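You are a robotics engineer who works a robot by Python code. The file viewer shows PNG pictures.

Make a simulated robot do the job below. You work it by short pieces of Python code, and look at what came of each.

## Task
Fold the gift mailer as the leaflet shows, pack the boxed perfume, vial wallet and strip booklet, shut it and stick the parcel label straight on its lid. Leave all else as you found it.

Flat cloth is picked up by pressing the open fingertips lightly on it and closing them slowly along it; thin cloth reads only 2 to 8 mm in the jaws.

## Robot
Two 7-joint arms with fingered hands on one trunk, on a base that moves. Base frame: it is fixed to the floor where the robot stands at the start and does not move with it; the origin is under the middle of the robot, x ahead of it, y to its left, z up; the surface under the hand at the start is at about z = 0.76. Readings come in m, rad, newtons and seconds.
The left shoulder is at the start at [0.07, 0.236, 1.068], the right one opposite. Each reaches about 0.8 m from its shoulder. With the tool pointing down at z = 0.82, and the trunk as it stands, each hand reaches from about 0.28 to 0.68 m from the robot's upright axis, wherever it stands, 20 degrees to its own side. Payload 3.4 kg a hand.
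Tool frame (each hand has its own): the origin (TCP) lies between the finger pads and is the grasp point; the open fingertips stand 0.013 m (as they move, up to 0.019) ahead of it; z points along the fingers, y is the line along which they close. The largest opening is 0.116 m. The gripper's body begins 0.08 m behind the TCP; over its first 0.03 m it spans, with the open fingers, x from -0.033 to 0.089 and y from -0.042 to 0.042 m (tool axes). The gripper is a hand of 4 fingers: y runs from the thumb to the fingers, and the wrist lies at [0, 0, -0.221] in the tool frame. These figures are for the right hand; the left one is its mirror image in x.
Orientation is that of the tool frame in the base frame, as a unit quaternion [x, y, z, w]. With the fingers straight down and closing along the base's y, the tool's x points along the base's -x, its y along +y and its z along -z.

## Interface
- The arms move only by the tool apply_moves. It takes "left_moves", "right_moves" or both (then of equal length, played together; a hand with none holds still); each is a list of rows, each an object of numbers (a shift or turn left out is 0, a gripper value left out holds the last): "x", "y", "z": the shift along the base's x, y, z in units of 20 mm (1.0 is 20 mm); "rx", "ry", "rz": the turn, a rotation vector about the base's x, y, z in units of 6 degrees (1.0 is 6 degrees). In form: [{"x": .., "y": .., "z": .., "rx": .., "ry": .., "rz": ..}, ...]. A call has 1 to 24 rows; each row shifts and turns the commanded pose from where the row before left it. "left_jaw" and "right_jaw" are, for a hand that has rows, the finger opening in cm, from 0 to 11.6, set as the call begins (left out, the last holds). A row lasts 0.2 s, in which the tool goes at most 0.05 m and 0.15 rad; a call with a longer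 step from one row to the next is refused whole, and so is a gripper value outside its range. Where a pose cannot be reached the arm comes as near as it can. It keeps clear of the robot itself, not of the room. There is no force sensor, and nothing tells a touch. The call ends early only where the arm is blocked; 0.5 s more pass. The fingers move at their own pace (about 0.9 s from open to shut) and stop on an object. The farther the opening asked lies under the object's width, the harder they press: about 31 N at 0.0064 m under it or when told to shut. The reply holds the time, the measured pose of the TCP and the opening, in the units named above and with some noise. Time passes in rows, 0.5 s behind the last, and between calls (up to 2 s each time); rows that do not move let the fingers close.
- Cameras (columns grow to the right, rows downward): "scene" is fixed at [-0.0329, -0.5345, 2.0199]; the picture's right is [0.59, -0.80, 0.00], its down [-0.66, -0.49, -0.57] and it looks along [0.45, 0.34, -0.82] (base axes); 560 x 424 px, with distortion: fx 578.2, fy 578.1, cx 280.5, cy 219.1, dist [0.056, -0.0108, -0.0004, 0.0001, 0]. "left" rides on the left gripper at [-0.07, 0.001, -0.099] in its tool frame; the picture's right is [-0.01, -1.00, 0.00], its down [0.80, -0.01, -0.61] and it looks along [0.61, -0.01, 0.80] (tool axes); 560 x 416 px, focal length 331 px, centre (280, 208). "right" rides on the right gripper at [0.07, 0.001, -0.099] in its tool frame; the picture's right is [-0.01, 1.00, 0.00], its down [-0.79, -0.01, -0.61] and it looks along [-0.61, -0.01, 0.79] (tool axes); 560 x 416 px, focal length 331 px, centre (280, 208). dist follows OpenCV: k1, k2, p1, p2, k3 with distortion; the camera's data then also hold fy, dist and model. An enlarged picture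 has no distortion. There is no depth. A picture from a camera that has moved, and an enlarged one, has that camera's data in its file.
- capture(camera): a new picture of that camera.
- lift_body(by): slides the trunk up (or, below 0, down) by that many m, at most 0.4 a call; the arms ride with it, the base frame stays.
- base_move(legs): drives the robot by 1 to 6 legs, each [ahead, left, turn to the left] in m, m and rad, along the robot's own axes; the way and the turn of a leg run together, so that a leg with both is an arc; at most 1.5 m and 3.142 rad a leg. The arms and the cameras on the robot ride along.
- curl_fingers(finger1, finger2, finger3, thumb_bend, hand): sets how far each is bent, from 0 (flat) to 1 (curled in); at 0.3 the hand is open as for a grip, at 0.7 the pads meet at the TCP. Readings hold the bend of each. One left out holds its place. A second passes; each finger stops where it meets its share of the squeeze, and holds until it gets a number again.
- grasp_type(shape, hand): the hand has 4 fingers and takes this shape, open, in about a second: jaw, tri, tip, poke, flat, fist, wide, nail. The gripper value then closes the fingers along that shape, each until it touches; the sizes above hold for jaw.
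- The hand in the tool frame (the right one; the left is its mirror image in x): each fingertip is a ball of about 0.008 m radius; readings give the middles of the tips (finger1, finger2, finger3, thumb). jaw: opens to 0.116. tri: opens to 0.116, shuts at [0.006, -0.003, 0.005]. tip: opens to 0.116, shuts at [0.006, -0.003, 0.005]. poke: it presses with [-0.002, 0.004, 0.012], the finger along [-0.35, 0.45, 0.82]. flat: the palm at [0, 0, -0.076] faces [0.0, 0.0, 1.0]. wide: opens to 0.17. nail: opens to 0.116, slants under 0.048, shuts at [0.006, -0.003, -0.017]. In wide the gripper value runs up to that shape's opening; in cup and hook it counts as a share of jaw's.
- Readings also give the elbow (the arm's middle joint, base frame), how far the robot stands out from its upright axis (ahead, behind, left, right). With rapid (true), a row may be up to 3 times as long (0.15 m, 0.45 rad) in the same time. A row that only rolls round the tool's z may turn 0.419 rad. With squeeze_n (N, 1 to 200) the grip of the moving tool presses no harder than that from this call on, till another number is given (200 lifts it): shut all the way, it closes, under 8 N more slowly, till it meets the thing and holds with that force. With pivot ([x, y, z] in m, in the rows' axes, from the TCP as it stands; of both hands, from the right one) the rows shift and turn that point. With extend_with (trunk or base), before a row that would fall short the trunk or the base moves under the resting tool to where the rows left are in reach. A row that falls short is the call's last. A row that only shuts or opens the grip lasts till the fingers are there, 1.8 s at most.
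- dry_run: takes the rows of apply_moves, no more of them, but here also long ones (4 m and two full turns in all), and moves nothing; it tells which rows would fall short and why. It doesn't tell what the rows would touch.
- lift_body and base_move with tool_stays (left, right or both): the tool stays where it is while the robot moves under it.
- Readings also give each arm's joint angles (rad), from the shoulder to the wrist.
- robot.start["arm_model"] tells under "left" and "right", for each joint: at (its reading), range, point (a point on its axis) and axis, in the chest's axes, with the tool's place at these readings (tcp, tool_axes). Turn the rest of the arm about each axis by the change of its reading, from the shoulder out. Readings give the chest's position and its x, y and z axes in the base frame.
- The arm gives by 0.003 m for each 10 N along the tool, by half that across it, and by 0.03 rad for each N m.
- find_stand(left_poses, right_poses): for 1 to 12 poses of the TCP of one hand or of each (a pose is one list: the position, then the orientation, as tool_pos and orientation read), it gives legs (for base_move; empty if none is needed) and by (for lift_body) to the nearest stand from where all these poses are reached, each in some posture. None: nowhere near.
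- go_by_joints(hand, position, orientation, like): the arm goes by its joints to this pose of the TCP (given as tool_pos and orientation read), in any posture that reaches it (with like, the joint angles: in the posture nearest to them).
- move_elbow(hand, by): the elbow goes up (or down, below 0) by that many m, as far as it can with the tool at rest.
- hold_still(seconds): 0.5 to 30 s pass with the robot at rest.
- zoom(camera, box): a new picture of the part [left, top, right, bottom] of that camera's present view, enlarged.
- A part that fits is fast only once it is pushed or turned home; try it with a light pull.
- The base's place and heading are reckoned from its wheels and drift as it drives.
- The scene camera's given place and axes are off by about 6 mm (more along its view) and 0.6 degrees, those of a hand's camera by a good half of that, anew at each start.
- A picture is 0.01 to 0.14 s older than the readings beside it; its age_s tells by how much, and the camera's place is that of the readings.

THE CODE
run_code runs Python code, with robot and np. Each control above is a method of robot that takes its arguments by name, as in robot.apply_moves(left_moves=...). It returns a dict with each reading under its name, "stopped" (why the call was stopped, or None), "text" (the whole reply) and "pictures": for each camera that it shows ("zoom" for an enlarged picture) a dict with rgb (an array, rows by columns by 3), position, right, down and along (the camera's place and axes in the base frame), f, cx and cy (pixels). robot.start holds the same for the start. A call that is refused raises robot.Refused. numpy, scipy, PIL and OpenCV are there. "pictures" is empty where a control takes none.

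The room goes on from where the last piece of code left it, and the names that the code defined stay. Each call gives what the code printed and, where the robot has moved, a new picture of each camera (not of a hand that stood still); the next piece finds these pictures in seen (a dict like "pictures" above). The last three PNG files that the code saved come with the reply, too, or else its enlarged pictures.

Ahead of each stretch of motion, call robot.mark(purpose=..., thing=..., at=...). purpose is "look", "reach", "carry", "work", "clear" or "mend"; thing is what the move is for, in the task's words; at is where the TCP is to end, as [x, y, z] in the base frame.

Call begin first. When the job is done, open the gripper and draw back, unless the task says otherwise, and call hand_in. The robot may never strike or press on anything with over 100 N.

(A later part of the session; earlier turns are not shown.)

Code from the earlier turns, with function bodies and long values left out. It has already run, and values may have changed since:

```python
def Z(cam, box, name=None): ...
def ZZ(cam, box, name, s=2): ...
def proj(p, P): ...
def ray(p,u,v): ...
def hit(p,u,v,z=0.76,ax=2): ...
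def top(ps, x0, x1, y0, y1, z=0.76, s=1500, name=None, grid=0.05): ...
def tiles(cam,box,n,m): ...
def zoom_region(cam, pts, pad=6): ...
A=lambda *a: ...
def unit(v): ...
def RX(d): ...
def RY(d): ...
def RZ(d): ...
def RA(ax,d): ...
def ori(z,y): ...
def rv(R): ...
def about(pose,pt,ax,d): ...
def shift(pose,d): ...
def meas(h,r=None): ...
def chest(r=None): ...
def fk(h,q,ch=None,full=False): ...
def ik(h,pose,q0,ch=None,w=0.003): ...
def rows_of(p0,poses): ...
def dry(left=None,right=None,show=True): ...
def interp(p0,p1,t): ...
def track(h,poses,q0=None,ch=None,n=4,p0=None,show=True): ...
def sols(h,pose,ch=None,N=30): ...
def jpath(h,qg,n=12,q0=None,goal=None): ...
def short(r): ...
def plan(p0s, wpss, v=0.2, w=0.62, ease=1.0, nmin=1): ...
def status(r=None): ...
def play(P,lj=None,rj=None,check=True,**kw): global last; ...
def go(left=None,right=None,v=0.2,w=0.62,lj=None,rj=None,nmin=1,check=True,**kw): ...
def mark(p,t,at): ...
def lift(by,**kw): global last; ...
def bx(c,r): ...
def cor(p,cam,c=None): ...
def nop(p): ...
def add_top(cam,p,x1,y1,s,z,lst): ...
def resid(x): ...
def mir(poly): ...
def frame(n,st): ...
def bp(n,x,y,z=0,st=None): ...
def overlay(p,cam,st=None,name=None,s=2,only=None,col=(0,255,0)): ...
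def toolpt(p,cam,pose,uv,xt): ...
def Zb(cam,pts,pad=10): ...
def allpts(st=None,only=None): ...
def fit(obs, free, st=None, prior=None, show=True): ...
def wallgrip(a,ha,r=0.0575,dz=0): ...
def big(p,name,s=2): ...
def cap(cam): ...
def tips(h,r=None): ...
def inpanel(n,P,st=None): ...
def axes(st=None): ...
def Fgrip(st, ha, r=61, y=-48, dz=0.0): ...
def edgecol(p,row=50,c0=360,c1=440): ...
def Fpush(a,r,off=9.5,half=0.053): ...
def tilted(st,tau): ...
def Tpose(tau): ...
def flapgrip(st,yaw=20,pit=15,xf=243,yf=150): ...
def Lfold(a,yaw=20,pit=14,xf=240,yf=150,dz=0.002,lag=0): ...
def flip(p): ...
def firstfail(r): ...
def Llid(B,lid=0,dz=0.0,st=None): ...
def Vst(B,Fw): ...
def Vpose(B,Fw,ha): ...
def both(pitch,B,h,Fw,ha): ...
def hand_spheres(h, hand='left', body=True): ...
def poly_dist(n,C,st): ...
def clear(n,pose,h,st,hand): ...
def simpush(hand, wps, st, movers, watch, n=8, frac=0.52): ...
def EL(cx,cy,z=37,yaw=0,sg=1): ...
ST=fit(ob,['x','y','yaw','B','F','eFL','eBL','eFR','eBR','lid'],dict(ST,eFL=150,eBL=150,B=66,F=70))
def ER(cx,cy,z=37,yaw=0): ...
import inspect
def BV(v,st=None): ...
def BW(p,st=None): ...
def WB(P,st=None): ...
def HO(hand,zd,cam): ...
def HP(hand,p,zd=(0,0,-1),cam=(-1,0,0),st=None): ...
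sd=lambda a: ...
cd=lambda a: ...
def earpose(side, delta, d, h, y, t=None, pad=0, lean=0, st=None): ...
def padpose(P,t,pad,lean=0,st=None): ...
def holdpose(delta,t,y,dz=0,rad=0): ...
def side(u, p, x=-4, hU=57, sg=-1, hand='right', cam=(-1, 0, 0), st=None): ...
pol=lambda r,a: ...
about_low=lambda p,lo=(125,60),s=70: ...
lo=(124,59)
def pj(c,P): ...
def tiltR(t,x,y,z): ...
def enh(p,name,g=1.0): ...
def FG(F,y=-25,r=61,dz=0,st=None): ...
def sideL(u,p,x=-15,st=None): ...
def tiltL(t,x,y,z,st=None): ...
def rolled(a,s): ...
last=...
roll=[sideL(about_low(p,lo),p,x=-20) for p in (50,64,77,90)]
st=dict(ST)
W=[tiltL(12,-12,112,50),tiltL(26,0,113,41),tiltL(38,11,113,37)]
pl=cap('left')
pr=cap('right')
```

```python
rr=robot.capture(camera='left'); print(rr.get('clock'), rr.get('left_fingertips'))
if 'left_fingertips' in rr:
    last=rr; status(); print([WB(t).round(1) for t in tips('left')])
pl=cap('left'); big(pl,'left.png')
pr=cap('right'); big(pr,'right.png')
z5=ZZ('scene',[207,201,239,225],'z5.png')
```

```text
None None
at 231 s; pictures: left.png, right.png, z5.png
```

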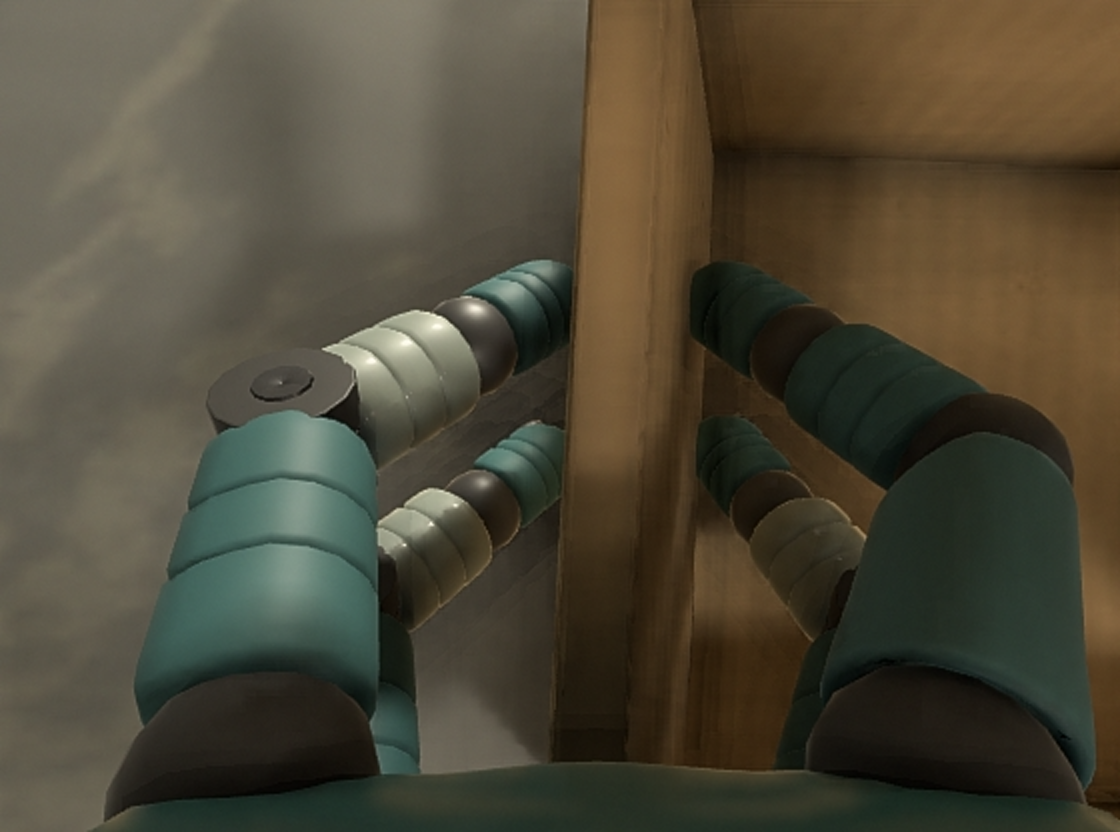

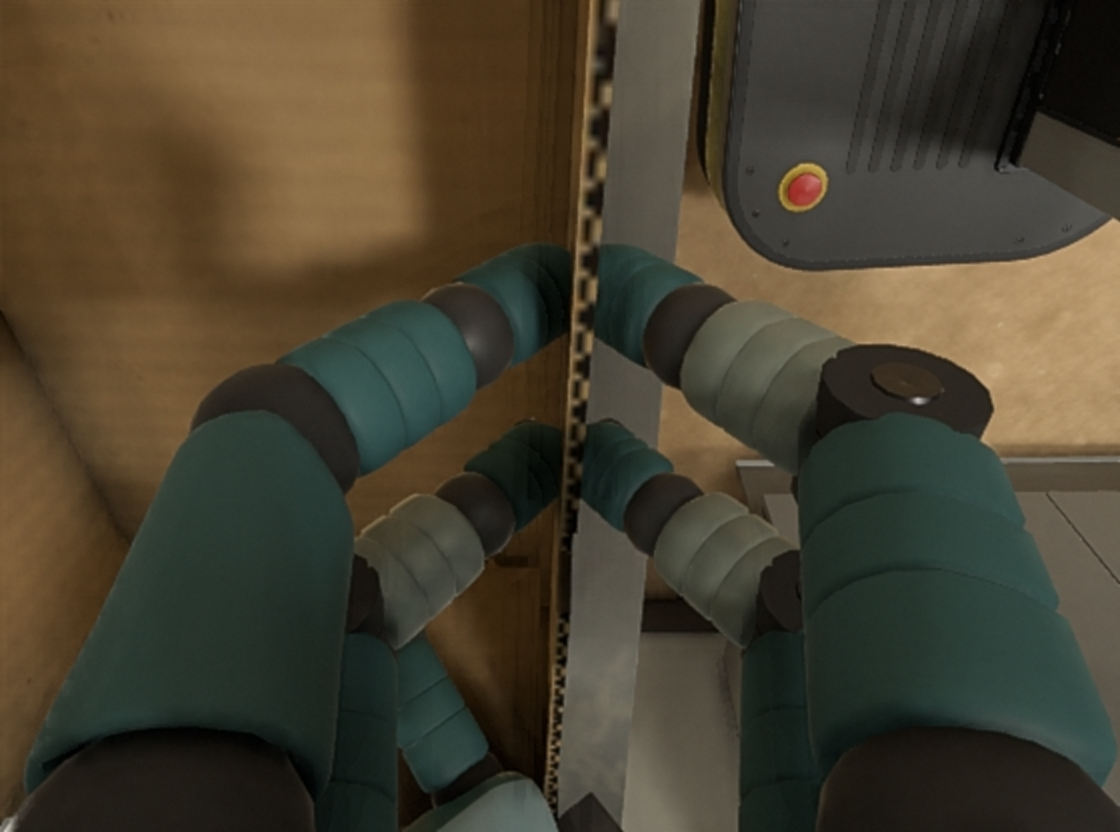

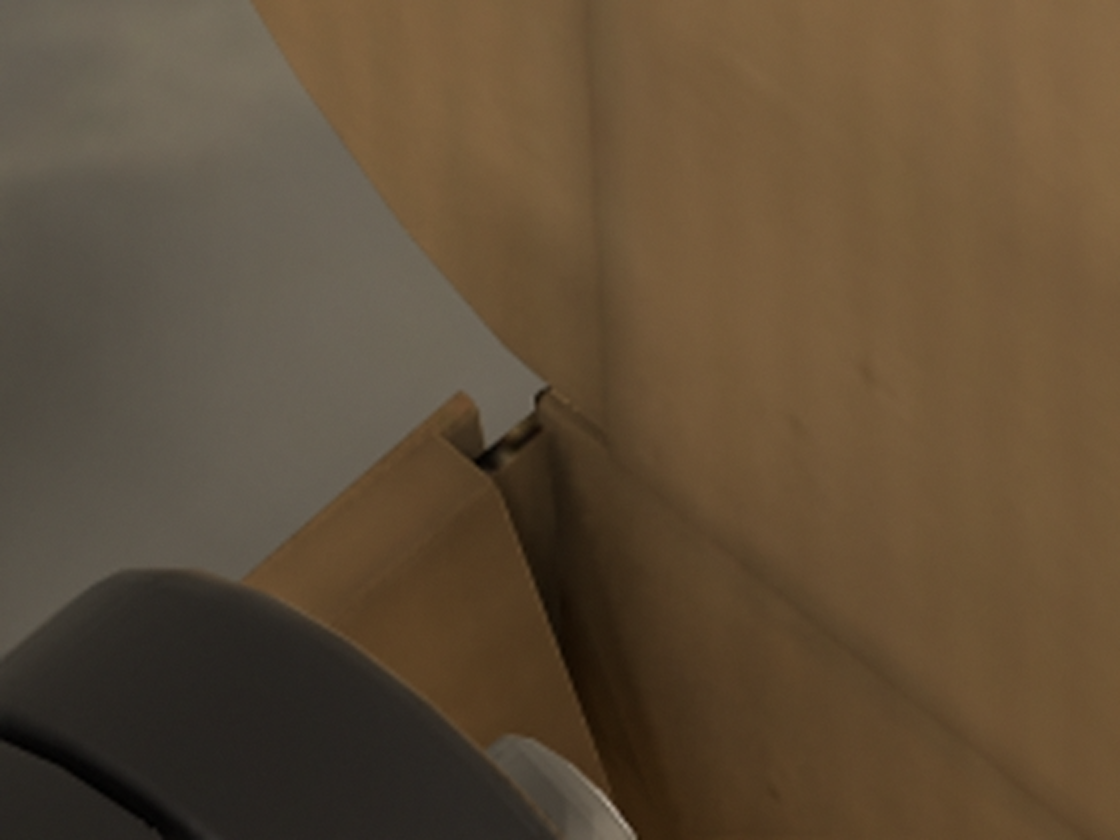

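```python
go(left=[tiltL(40.5,14,117.5,27.5)],lj=0,nmin=3,squeeze_n=32); status(); print(last['left_fingertips']); print([WB(t).round(1) for t in tips('left')])
z5=ZZ('scene',[207,201,239,225],'z5.png')
pl=cap('left'); big(pl,'left.png')
pr=cap('right'); big(pr,'right.png')
```

```text
left [0.4681 0.0882 0.789 ] err mm [1.1 3.1 1. ] deg [0.1 1.2 0.1] w 0.0227 q [ 1.12  0.71 -1.61  2.16 -2.73  1.41 -0.06] elb [0.27 0.39 1.  ]
right [ 0.3698 -0.0504  0.8191] err mm [-3.9 -0.   3.1] deg [ 0.2  0.2 -0.3] w 0.0 q [ 1.26  0.54 -1.45  2.03  1.31 -1.64 -1.62] elb [ 0.31 -0.35  1.03]
stopped None t 232.7 chest [0.0015, 0.0012, 1.0992] base [-0.0016, -0.0011, -0.0]
[[-0.0192, -0.0015, -0.0004], [0.0187, -0.001, -0.0004], [0.0185, -0.0204, 0.0052], [-0.0192, -0.0224, 0.0014]]
[array([ 29.6, 119.2,  41. ]), array([  0.2, 119.6,  17. ]), array([  4. , 100.2,  12.8]), array([30.7, 98.3, 39.6])]
at 233 s; pictures: scene, left, z5.png, left.png, right.png
```

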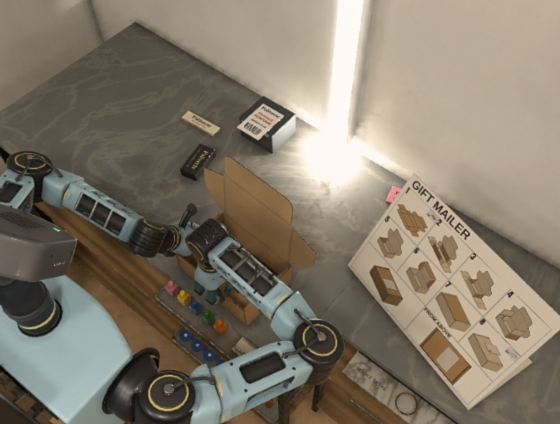

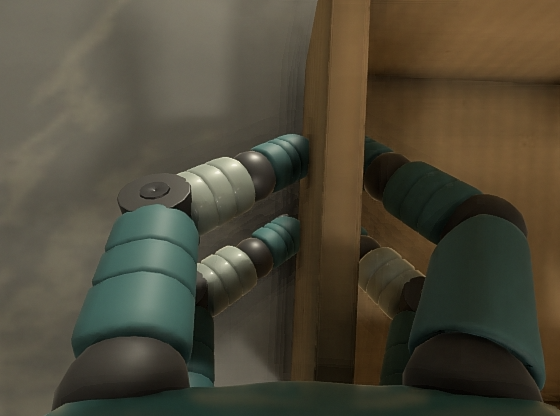

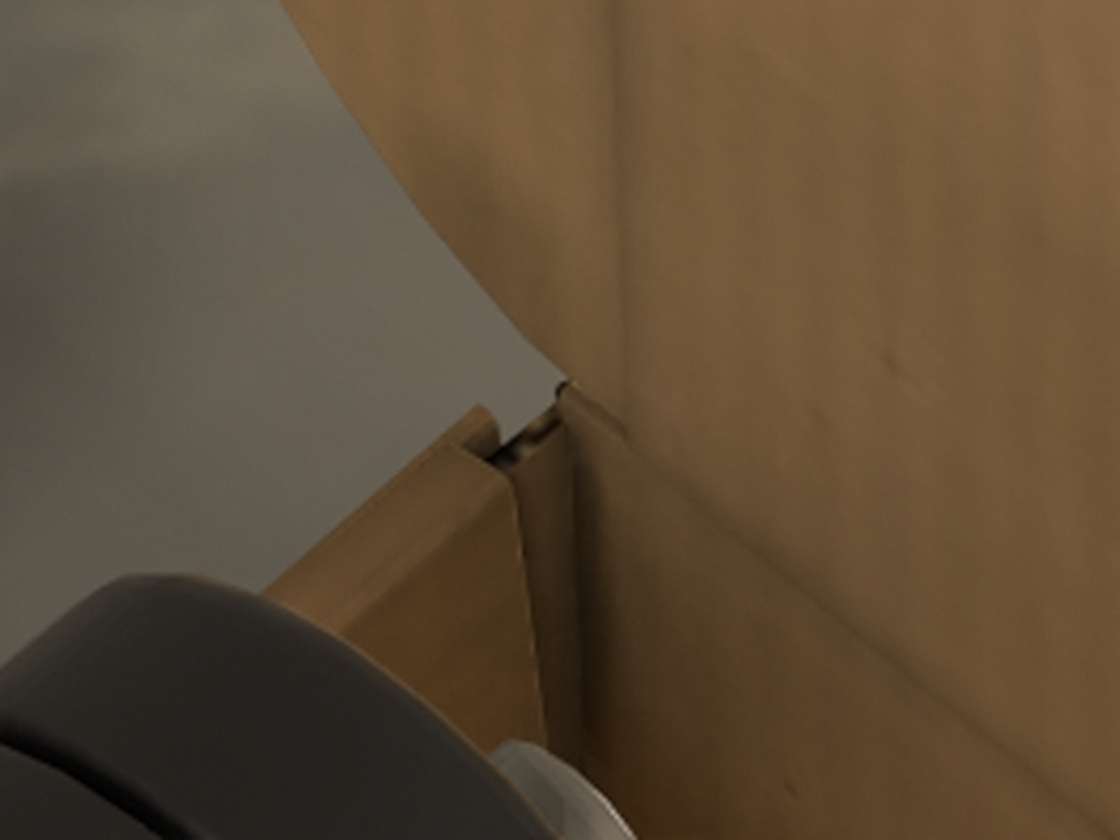

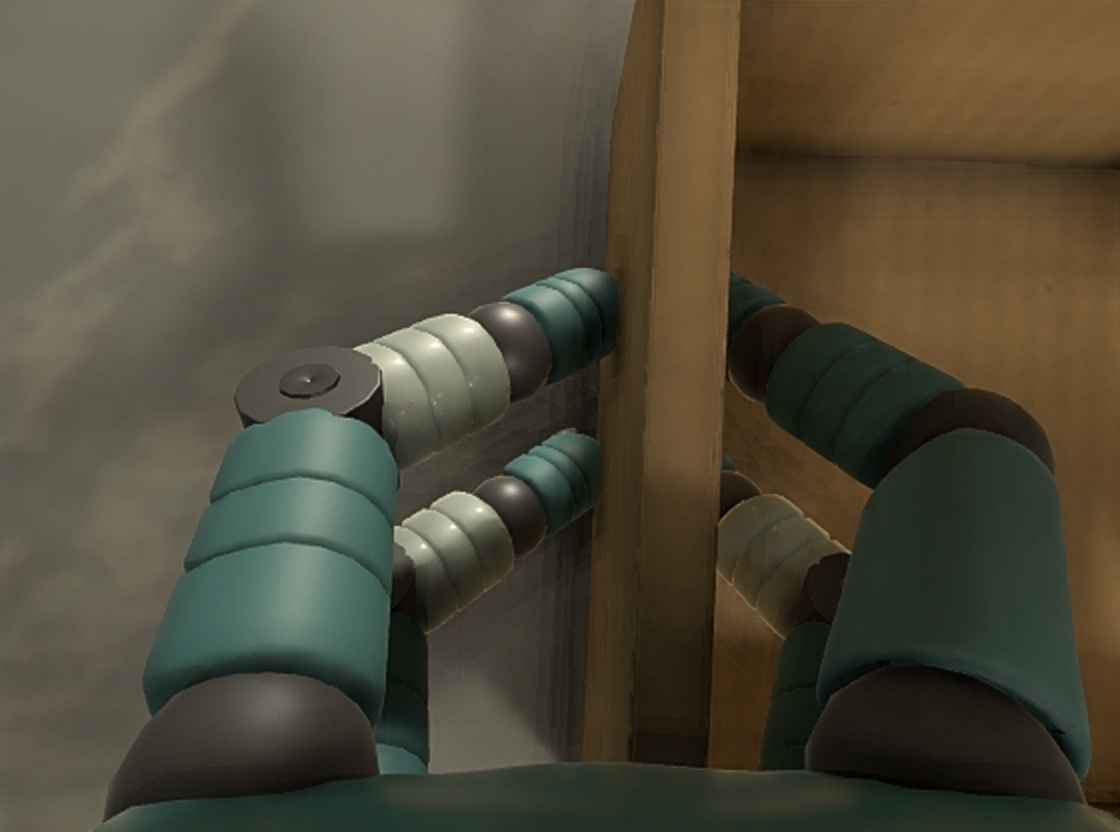

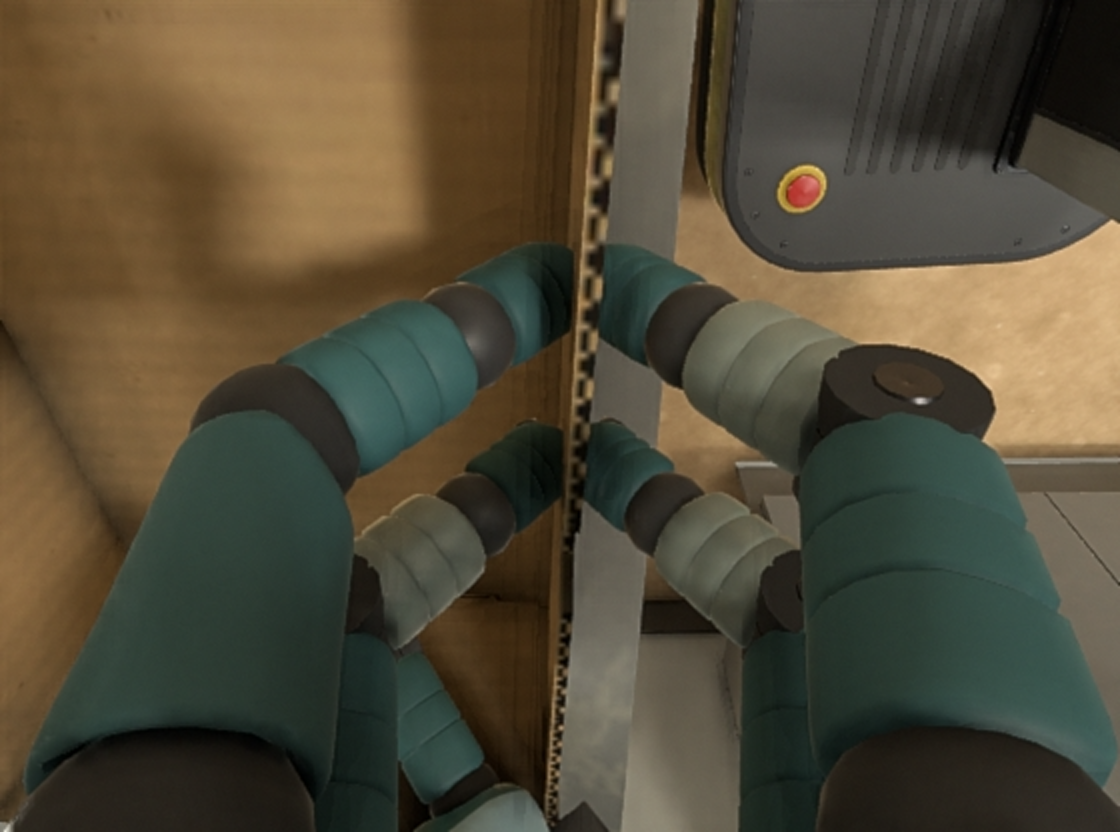

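```python
z1=Z('right',[215,270,295,330]); enh(z1,'z1.png',0.7)
```

```text
at 233 s; pictures: z1.png
```

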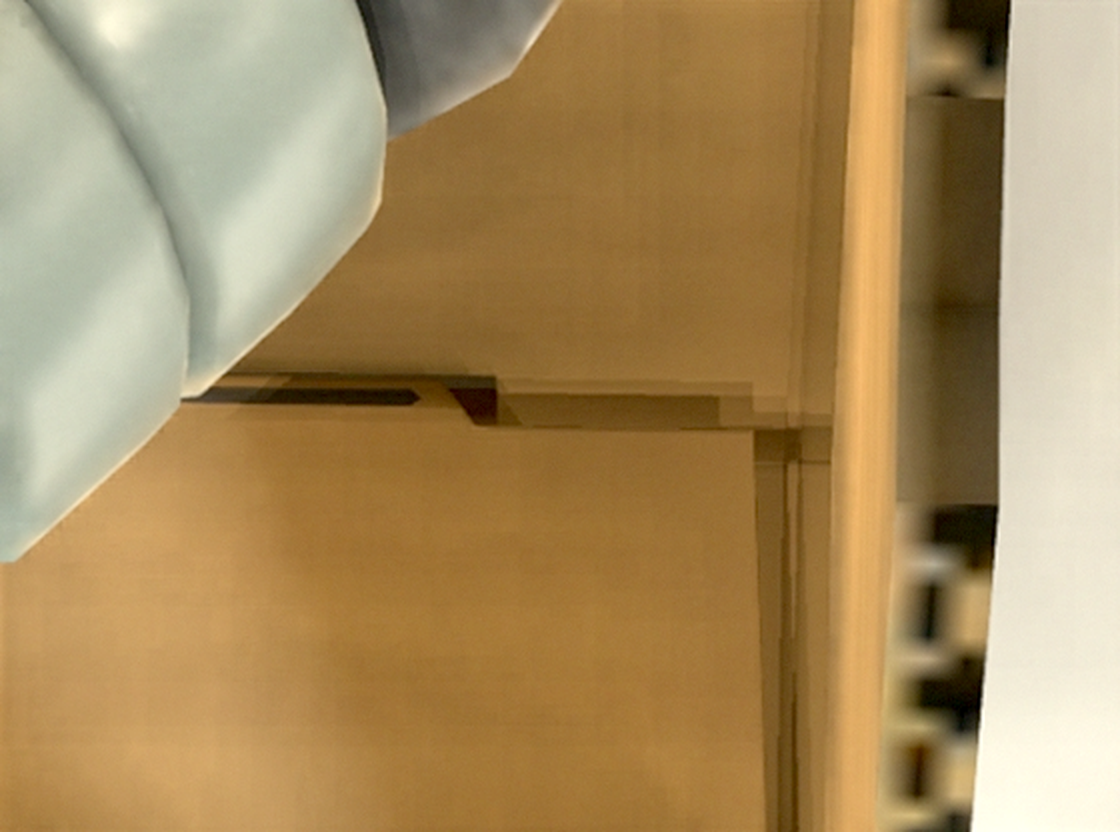

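```python
go(left=[tiltL(40.5,14,112,27.5)],lj=4.4,nmin=5); status(); print(last['left_fingertips'])
z1=Z('right',[215,270,295,330]); enh(z1,'z1.png',0.7)
z5=ZZ('scene',[207,201,239,225],'z5.png')
pl=cap('left'); big(pl,'left.png')
```

```text
left [0.4656 0.0806 0.7902] err mm [-1.   1.   2.2] deg [-0.5  1.3 -1.2] w 0.0429 q [ 1.13  0.7  -1.61  2.16 -2.72  1.4  -0.07] elb [0.28 0.39 1.  ]
right [ 0.3697 -0.0516  0.8191] err mm [-4.  -1.2  3.1] deg [ 0.3  0.3 -0.1] w 0.0 q [ 1.26  0.54 -1.45  2.03  1.31 -1.64 -1.63] elb [ 0.31 -0.35  1.02]
stopped None t 235.1 chest [0.0014, 0.0004, 1.0985] base [-0.0016, -0.0011, -0.0]
[[-0.0185, 0.0296, 0.0042], [0.0195, 0.0308, 0.0051], [0.0196, -0.0302, 0.0053], [-0.0184, -0.0302, 0.0045]]
at 235 s; pictures: scene, left, z1.png, z5.png, left.png
```

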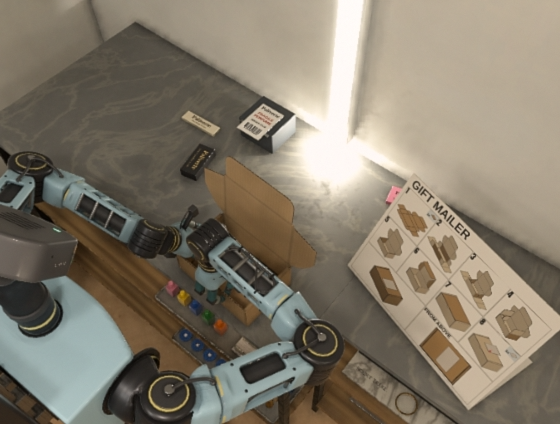

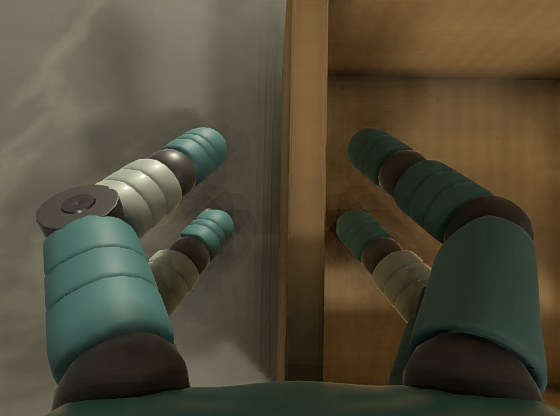

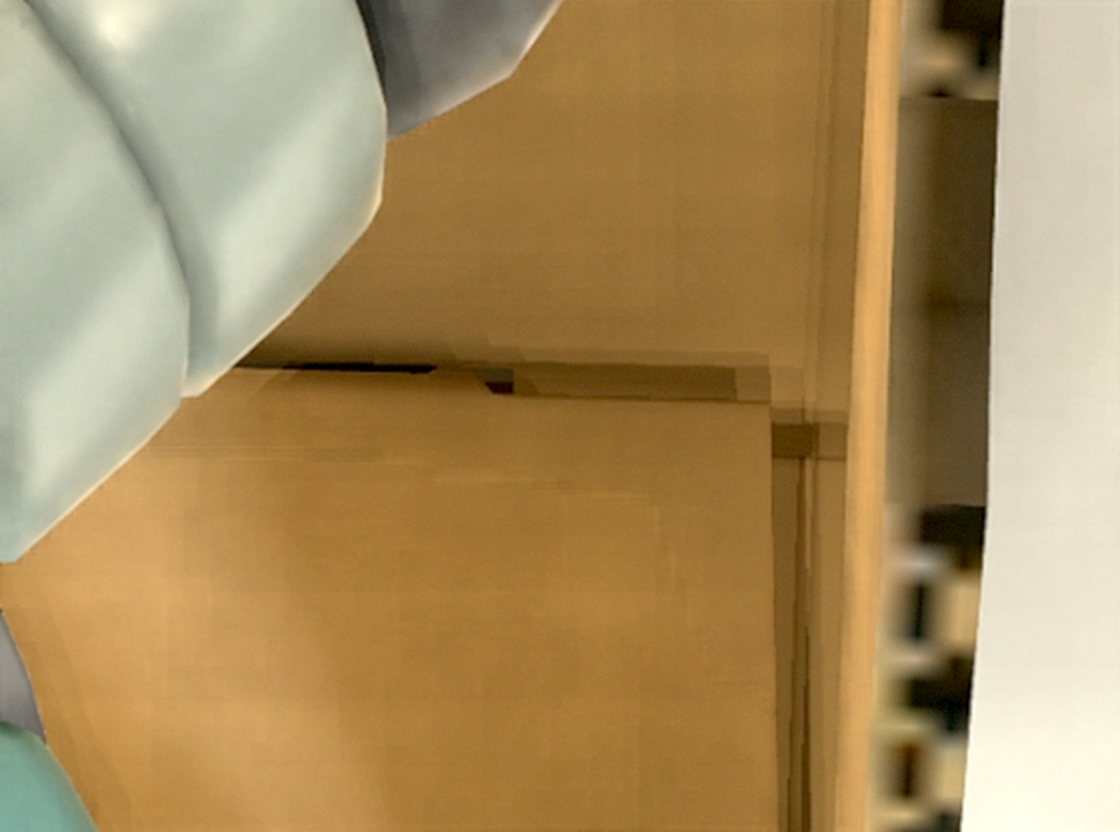

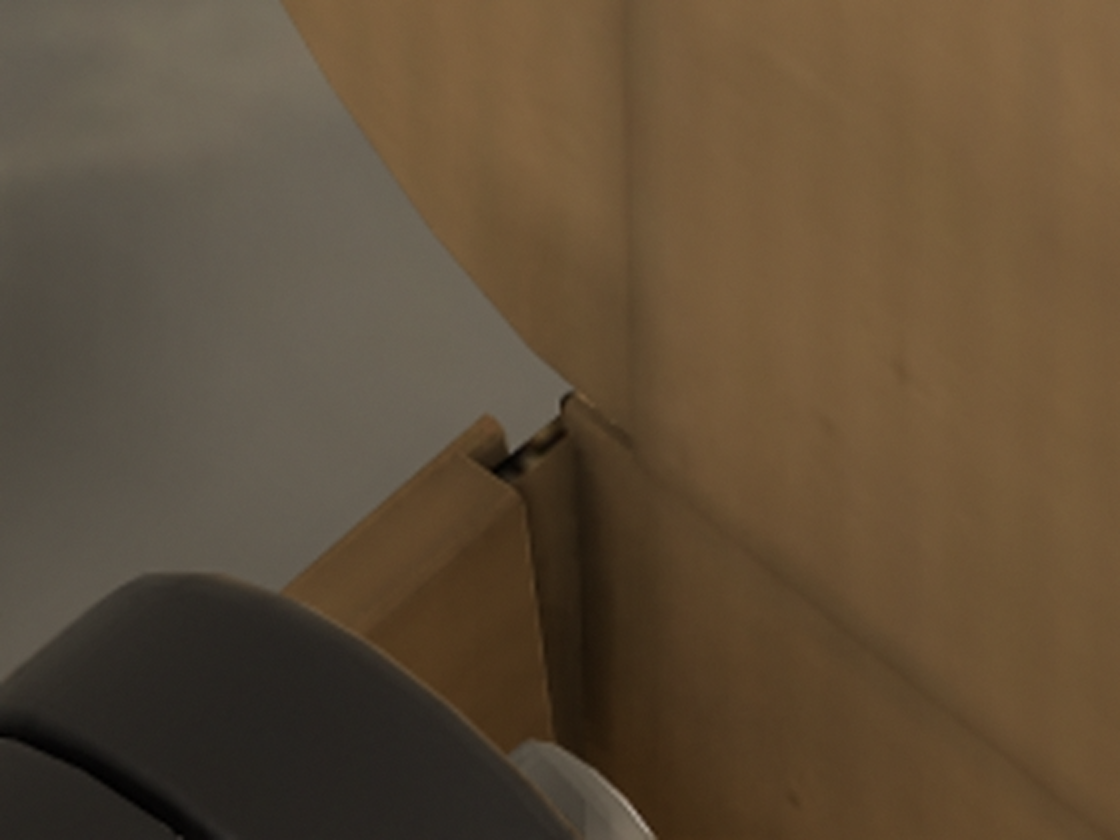

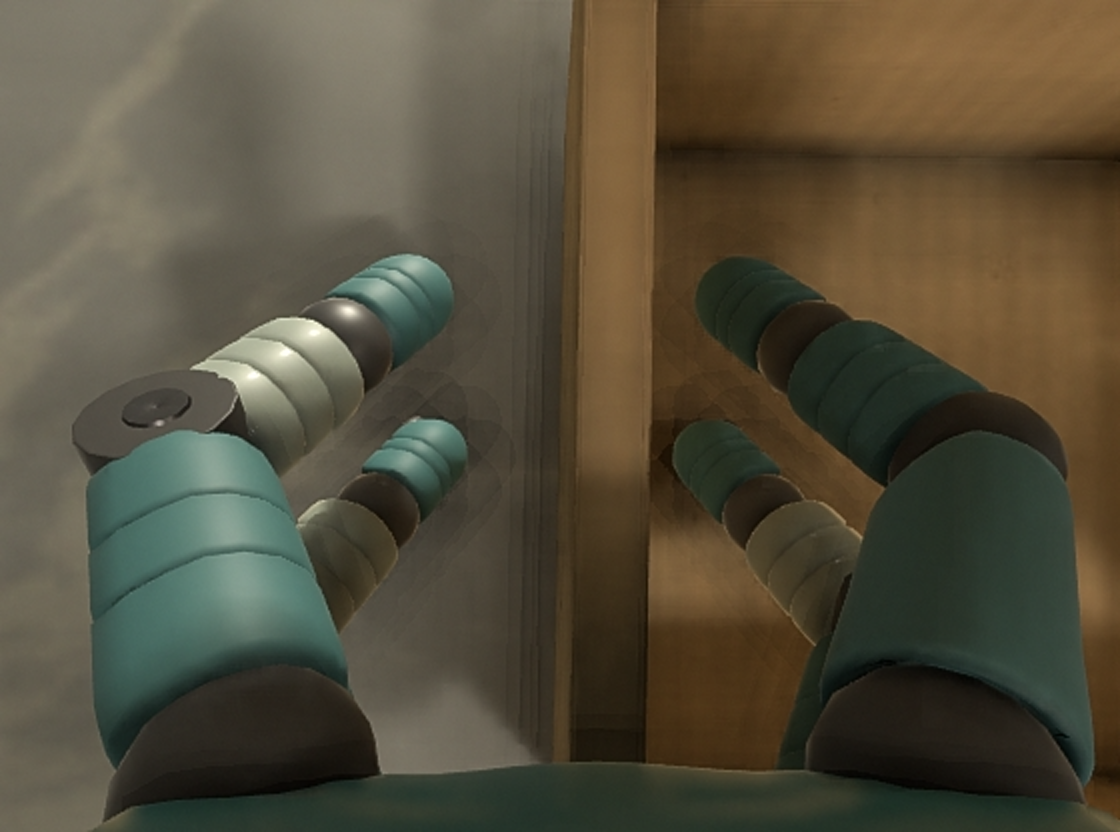

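```python
za=ZZ('scene',[170,95,250,185],'za.png')
zb=ZZ('scene',[230,88,305,155],'zb.png')
zc=ZZ('scene',[370,165,430,215],'zc.png')
```

```text
at 235 s; pictures: za.png, zb.png, zc.png
```

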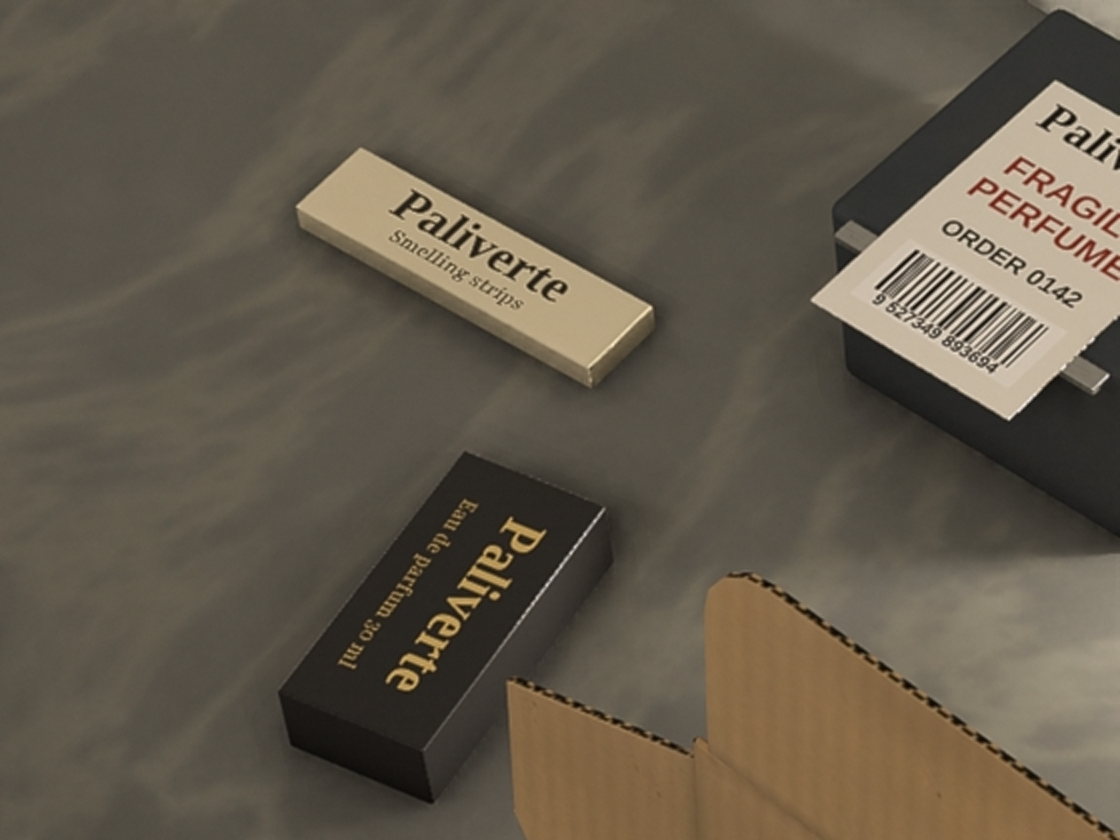

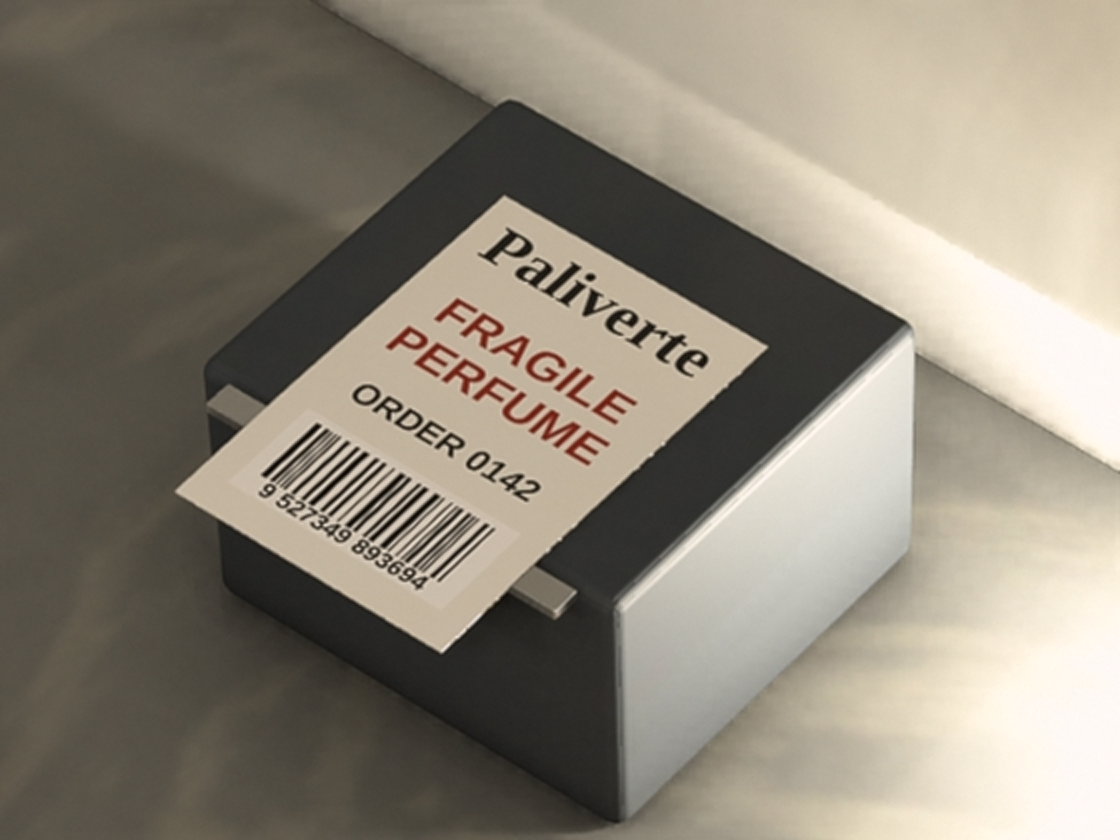

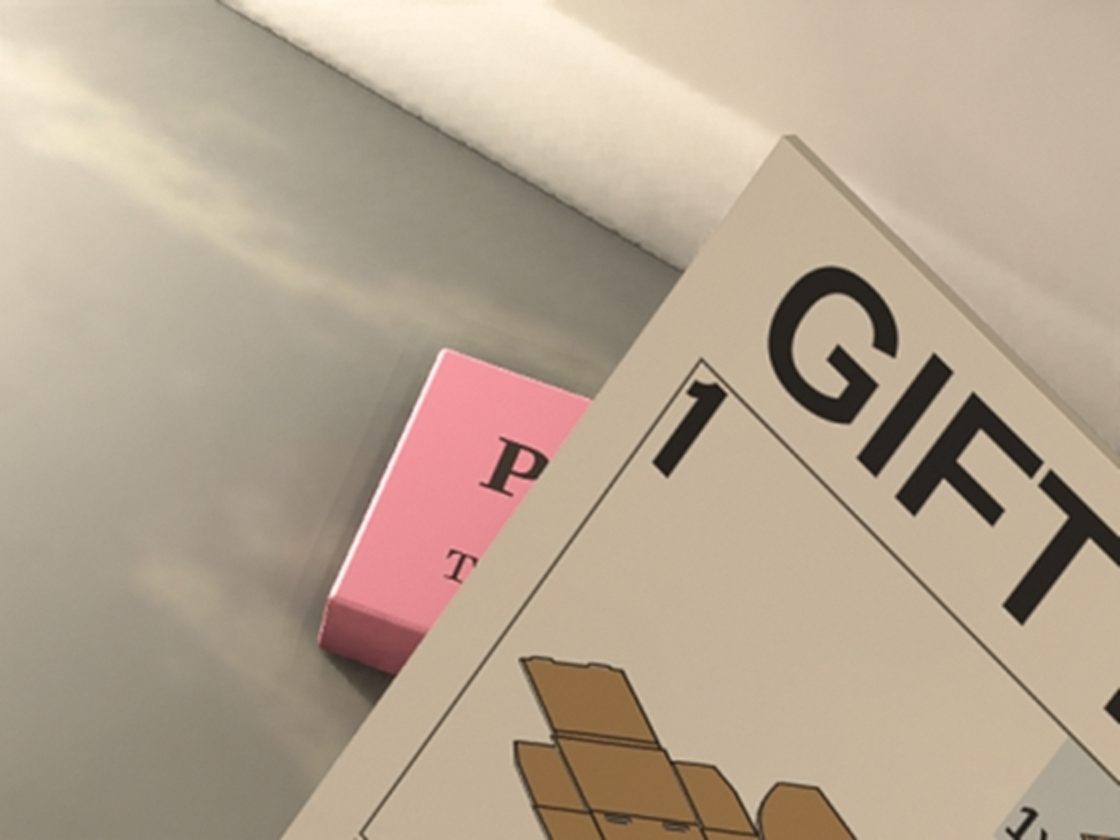

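```python
ZT=0.7592
def H2(p,u,v,z,cam='scene'): return np.array(hit(cor(p,cam),u/2,v/2,z))
def height(p,bot,topp,cam='scene'):
    B=H2(p,*bot,ZT,cam); c=cor(p,cam)
    hs=np.linspace(0,0.5,2001); e=[np.linalg.norm(pj(c,B+np.array([0,0,h]))-np.array(topp)) for h in hs]
    return hs[int(np.argmin(e))],min(e),B
def rect(p,pts,h,cam='scene'):
    P=np.array([H2(p,u,v,ZT+h,cam) for u,v in pts]); c=P.mean(0)
    a=((P[1]-P[0])+(P[2]-P[3]))/2; b=((P[3]-P[0])+(P[2]-P[1]))/2
    print('centre',c.round(4),'a',np.linalg.norm(a).round(4),np.degrees(np.arctan2(a[1],a[0])).round(1),'b',np.linalg.norm(b).round(4),np.degrees(np.arctan2(b[1],b[0])).round(1)); return P
print('perfume',height(za,(433,804),(423,752)),height(za,(291,743),(279,693)))
hp=height(za,(433,804),(423,752))[0]
Pp=rect(za,[(423,752),(606,508),(466,451),(279,693)],hp)
print('booklet',height(za,(592,388),(589,369)),height(za,(298,224),(295,206)))
hb=height(za,(592,388),(589,369))[0]
Pb=rect(za,[(589,369),(654,306),(362,147),(295,206)],hb)
print('wallet',height(zc,(318,645),(329,598)))
hw=height(zc,(318,645),(329,598))[0]
Wq=[H2(zc,u,v,ZT+hw) for u,v in [(329,598),(443,348),(592,399),(428,630)]]; print(np.round(Wq,4), np.linalg.norm(Wq[1]-Wq[0]), np.degrees(np.arctan2(*(Wq[1]-Wq[0])[1::-1])), np.degrees(np.arctan2(*(Wq[2]-Wq[1])[1::-1])))
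print('disp',height(zb,(622,822),(620,606)),height(zb,(225,587),(205,372)),height(zb,(910,550),(914,328)))
hd=height(zb,(622,822),(620,606))[0]
Pd=rect(zb,[(620,606),(914,328),(510,99),(205,372)],hd)
Pl=rect(zb,[(442,653),(768,346),(503,195),(174,492)],hd+0.002); print(Pl.round(4))
print('bar',[H2(zb,u,v,ZT+hd).round(4) for u,v in [(556,610),(578,591),(206,403),(228,383)]])
ps=cap('scene')
print('leaflet', H2(ps,697,529,ZT), H2(ps,937,820,ZT), H2(ps,1060,722,ZT))
```

```text
perfume (np.float64(0.02475), np.float64(0.1643801404174415), array([0.6096, 0.2371, 0.7592])) (np.float64(0.02375), np.float64(0.9261568331658198), array([0.6016, 0.2861, 0.7592]))
centre [0.657  0.2702 0.7839] a 0.1051 9.9 b 0.0493 99.8
booklet (np.float64(0.00875), np.float64(0.6528548520167995), array([0.7628, 0.3061, 0.7592])) (np.float64(0.00825), np.float64(0.32413000293057515), array([0.7601, 0.4268, 0.7592]))
centre [0.7774 0.3665 0.7679] a 0.0323 1.0 b 0.1198 91.5
wallet (np.float64(0.012750000000000001), np.float64(1.7792755066417956), array([ 0.8561, -0.2191,  0.7592]))
[[ 0.856  -0.219   0.7719]
 [ 0.91   -0.208   0.7719]
 [ 0.9154 -0.2325  0.7719]
 [ 0.86   -0.2347  0.7719]] 0.05512263061113694 11.461889513066586 -77.55595802667155
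disp (np.float64(0.07225), np.float64(1.0962742470178686), array([0.8143, 0.1294, 0.7592])) (np.float64(0.07100000000000001), np.float64(2.7795498815682635), array([0.8161, 0.2466, 0.7592])) (np.float64(0.073), np.float64(3.612371877623358), array([0.9207, 0.1257, 0.7592]))
centre [0.8685 0.1865 0.8314] a 0.1079 -1.2 b 0.1172 89.2
centre [0.838  0.1879 0.8334] a 0.1161 -1.1 b 0.0766 88.6
[[0.779  0.1508 0.8334]
 [0.8951 0.1485 0.8334]
 [0.897  0.2251 0.8334]
 [0.7809 0.2274 0.8334]]
bar [array([0.8052, 0.1396, 0.8314]), array([0.8125, 0.1392, 0.8314]), array([0.8075, 0.2399, 0.8314]), array([0.8152, 0.2398, 0.8314])]
leaflet [ 0.6387 -0.2423  0.7592] [ 0.4921 -0.6404  0.7592] [ 0.6733 -0.7008  0.7592]
at 235 s; pictures: none, as the robot has not moved
```

```python
from scipy.spatial.transform import Rotation as Rot
def PL(p): return list(map(float,p[0]))+list(map(float,Rot.from_matrix(p[1]).as_quat()))
def WP(hand,p,t=0,az=0,cam=0):
    # hand tilted t deg from vertical pointing toward azimuth az; camera toward azimuth cam
    return (np.array(p,float),HO(hand,(sd(t)*cd(az),sd(t)*sd(az),-cd(t)),(cd(cam),sd(cam),0)))
for nm,h,p in [('booklet','left',WP('left',(0.7774,0.3665,0.773),0,0,-89)),('booklet','right',WP('right',(0.7774,0.3665,0.773),0,0,-89)),('wallet','left',WP('left',(0.889,-0.245,0.773),0,0,101)),('wallet','right',WP('right',(0.889,-0.245,0.773),0,0,101)),('perfume','left',WP('left',(0.657,0.27,0.776),0,0,10))]:
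    try:
        r_=robot.find_stand(**{h+'_poses':[PL(p)]}); print(nm,h,r_['text'][:400].replace('\n',' | '))
    except Exception as e: print(nm,h,e)
c=cor(ps,'scene'); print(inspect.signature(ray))
B0=H2(ps,697,529,ZT); B1=H2(ps,937,820,ZT); e=unit(B1-B0); n=np.array([-e[1],e[0],0])
dvec=H2(ps,828,347,0.9)-np.array(c['position']); tt=((B0-np.array(c['position']))@e)/(dvec@e); T=np.array(c['position'])+tt*dvec
print('top-left',T,(T-B0)@n,T[2]-ZT, n)
print('back edge',H2(zc,218,0,ZT),H2(zc,682,270,ZT),H2(zb,315,0,ZT),H2(zb,1118,470,ZT))
```

```text
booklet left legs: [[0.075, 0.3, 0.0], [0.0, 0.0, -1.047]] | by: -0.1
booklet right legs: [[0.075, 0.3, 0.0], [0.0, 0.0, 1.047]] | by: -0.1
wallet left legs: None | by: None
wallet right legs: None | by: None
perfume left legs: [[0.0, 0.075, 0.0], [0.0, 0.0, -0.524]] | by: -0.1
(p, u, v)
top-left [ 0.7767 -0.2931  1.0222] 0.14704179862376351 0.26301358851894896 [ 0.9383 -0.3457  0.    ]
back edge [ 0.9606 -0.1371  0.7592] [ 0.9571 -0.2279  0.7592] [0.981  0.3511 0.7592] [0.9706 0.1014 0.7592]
at 235 s; pictures: scene
```

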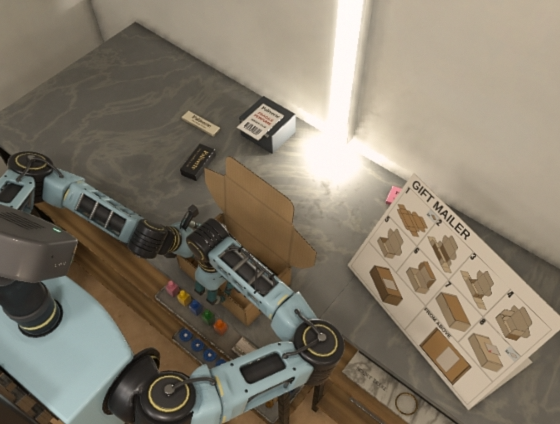

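```python
for y0 in (0.0,0.15):
  for x in (0.66,0.70,0.72,0.75,0.78,0.82):
    r_=robot.find_stand(left_poses=[PL(WP('left',(x,y0+0.236,0.85),0,0,0))],right_poses=[PL(WP('right',(x,y0-0.236,0.85),0,0,180))])
    print(y0,x,r_['text'][:200].replace('\n',' | '))
for t,az in ((20,0),(35,0),(45,0),(55,-15)):
    for h,cam in (('left',az),('right',az+180)):
        r_=robot.find_stand(**{h+'_poses':[PL(WP(h,(0.88,-0.245,0.78),t,az,cam))]}); print(t,h,r_['text'][:200].replace('\n',' | '))
```

```text
0.0 0.66 legs: None | by: None
0.0 0.7 legs: None | by: None
0.0 0.72 legs: None | by: None
0.0 0.75 legs: None | by: None
0.0 0.78 legs: None | by: None
0.0 0.82 legs: None | by: None
0.15 0.66 legs: [[0.075, 0.3, 0.0]] | by: 0.0
0.15 0.7 legs: None | by: None
0.15 0.72 legs: None | by: None
0.15 0.75 legs: None | by: None
0.15 0.78 legs: None | by: None
0.15 0.82 legs: None | by: None
20 left legs: [[0.15, -0.525, 0.0], [0.0, 0.0, -0.524]] | by: -0.1
20 right legs: [[0.15, -0.525, 0.0], [0.0, 0.0, 1.571]] | by: -0.1
35 left legs: [[0.15, -0.525, 0.0], [0.0, 0.0, -0.524]] | by: 0.0
35 right legs: [[0.075, -0.375, 0.0], [0.0, 0.0, 1.047]] | by: -0.1
45 left legs: [[0.15, -0.525, 0.0], [0.0, 0.0, -0.262]] | by: -0.1
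45 right legs: [[0.075, -0.375, 0.0], [0.0, 0.0, 1.047]] | by: -0.1
55 left legs: [[0.075, -0.375, 0.0], [0.0, 0.0, -0.524]] | by: -0.1
55 right legs: [[0.0, -0.075, 0.0], [0.0, 0.0, 1.047]] | by: -0.2
at 235 s; pictures: scene
```

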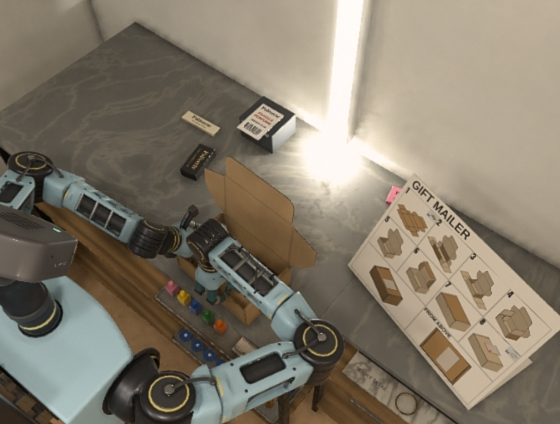

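```python
pr=cap('right'); big(pr,'right.png'); c=cor(pr,'right')
def camray(pos,quat,u,v):
    R=Rot.from_quat(quat).as_matrix(); o=np.array(pos)+R@np.array([0.07,0.001,-0.099])
    d=R@(np.array([-0.61,-0.01,0.79])+np.array([-0.01,1,0])*(u/2-280)/331+np.array([-0.79,-0.01,-0.61])*(v/2-208)/331); return o,d
o1,d1=camray([0.3963,-0.2894,0.8296],[-0.52,0.854,0.004,0.002],939,260)
for z in (0.15,0.2,0.25,0.3,0.35):
    a=o1+d1*(z-o1[2])/d1[2]
    print(z,'estop R',a.round(3),'estop now',H2(pr,801,189,z,'right').round(3),'outline',[H2(pr,u,v,z,'right')[:2].round(3).tolist() for u,v in [(700,20),(700,130),(730,215),(780,265),(850,270),(1000,260),(1080,225)]])
```

```text
0.15 estop R [0.107 0.192 0.15 ] estop now [0.108 0.154 0.15 ] outline [[0.237, -0.022], [0.229, 0.083], [0.187, 0.181], [0.119, 0.248], [0.031, 0.26], [-0.151, 0.257], [-0.231, 0.217]]
0.2 estop R [0.124 0.157 0.2  ] estop now [0.125 0.136 0.2  ] outline [[0.245, -0.029], [0.238, 0.069], [0.199, 0.161], [0.135, 0.224], [0.053, 0.235], [-0.117, 0.233], [-0.192, 0.195]]
0.25 estop R [0.14  0.122 0.25 ] estop now [0.142 0.118 0.25 ] outline [[0.254, -0.035], [0.247, 0.056], [0.211, 0.141], [0.152, 0.2], [0.075, 0.21], [-0.083, 0.208], [-0.153, 0.173]]
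0.3 estop R [0.157 0.087 0.3  ] estop now [0.159 0.1   0.3  ] outline [[0.262, -0.042], [0.257, 0.042], [0.223, 0.121], [0.168, 0.176], [0.097, 0.185], [-0.049, 0.183], [-0.113, 0.151]]
0.35 estop R [0.173 0.053 0.35 ] estop now [0.176 0.082 0.35 ] outline [[0.271, -0.048], [0.266, 0.029], [0.234, 0.102], [0.184, 0.152], [0.119, 0.16], [-0.015, 0.158], [-0.074, 0.129]]
at 235 s; pictures: right.png
```

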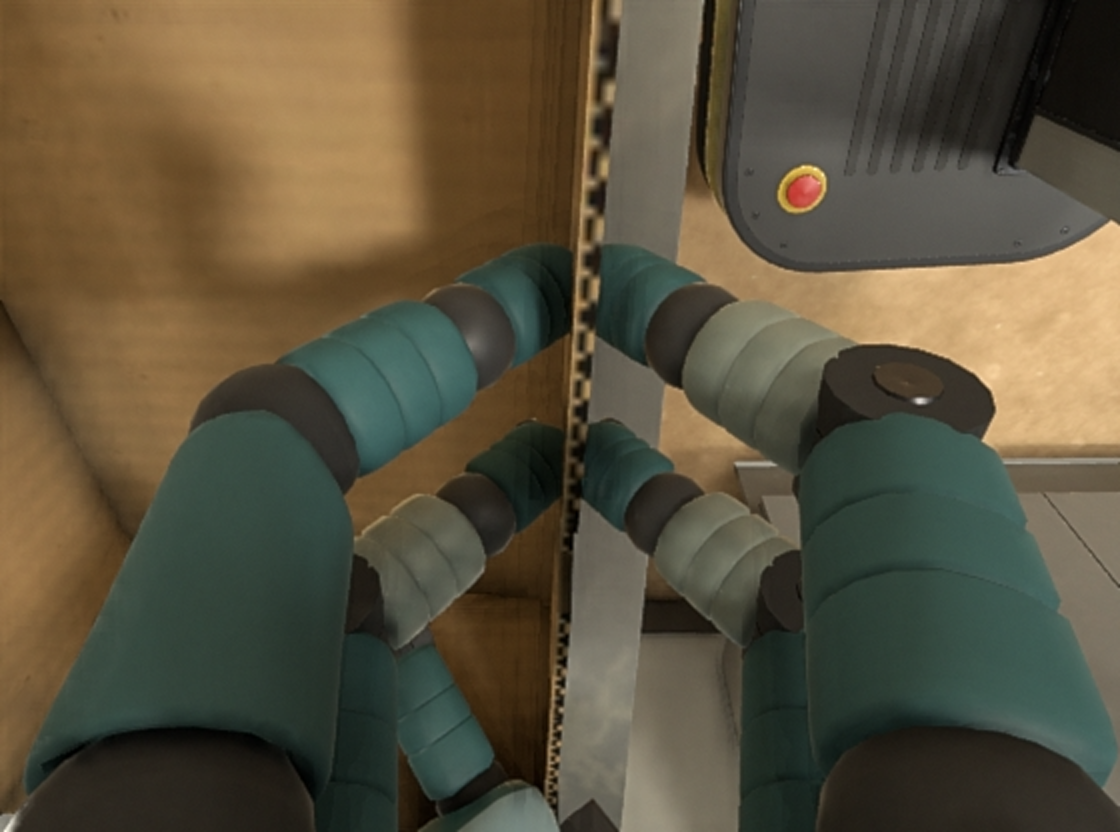

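```python
PC=np.array([0.657,0.2702,ZT]); aP=9.9
uP=np.array([cd(aP),sd(aP),0])
gP=WP('left',PC-0.008*uP+np.array([0,0,0.0195]),13,aP,aP)
preP=shift(gP,-0.06*gP[1][:,2])
Lw=[tiltL(36,4,112,62),tiltL(27,-4,120,108),WP('left',(0.50,0.235,0.875),18,5,5),preP]
mark('reach','boxed perfume',gP[0])
ok=go(left=Lw,lj=7.0,v=0.2); status()
pl=cap('left'); big(pl,'left.png')
zs=ZZ('scene',[150,140,330,340],'zs.png')
z1=Z('right',[215,270,295,330]); enh(z1,'z1.png',0.7)
```

```text
left [0.6339 0.2641 0.8392] err mm [-1.9 -2.4  2. ] deg [ 0.3  0.3 -0.4] w 0.0699 q [ 1.35  0.63 -1.32  1.15 -1.92  1.43 -0.9 ] elb [0.3  0.38 1.05]
right [ 0.3699 -0.0497  0.8192] err mm [-3.8  0.7  3.2] deg [ 0.3  0.3 -0.1] w 0.0 q [ 1.26  0.53 -1.45  2.03  1.31 -1.65 -1.62] elb [ 0.31 -0.35  1.02]
stopped None t 238.0 chest [0.0027, -0.0005, 1.0953] base [-0.0016, -0.0011, -0.0]
at 238 s; pictures: scene, left, left.png, zs.png, z1.png
```

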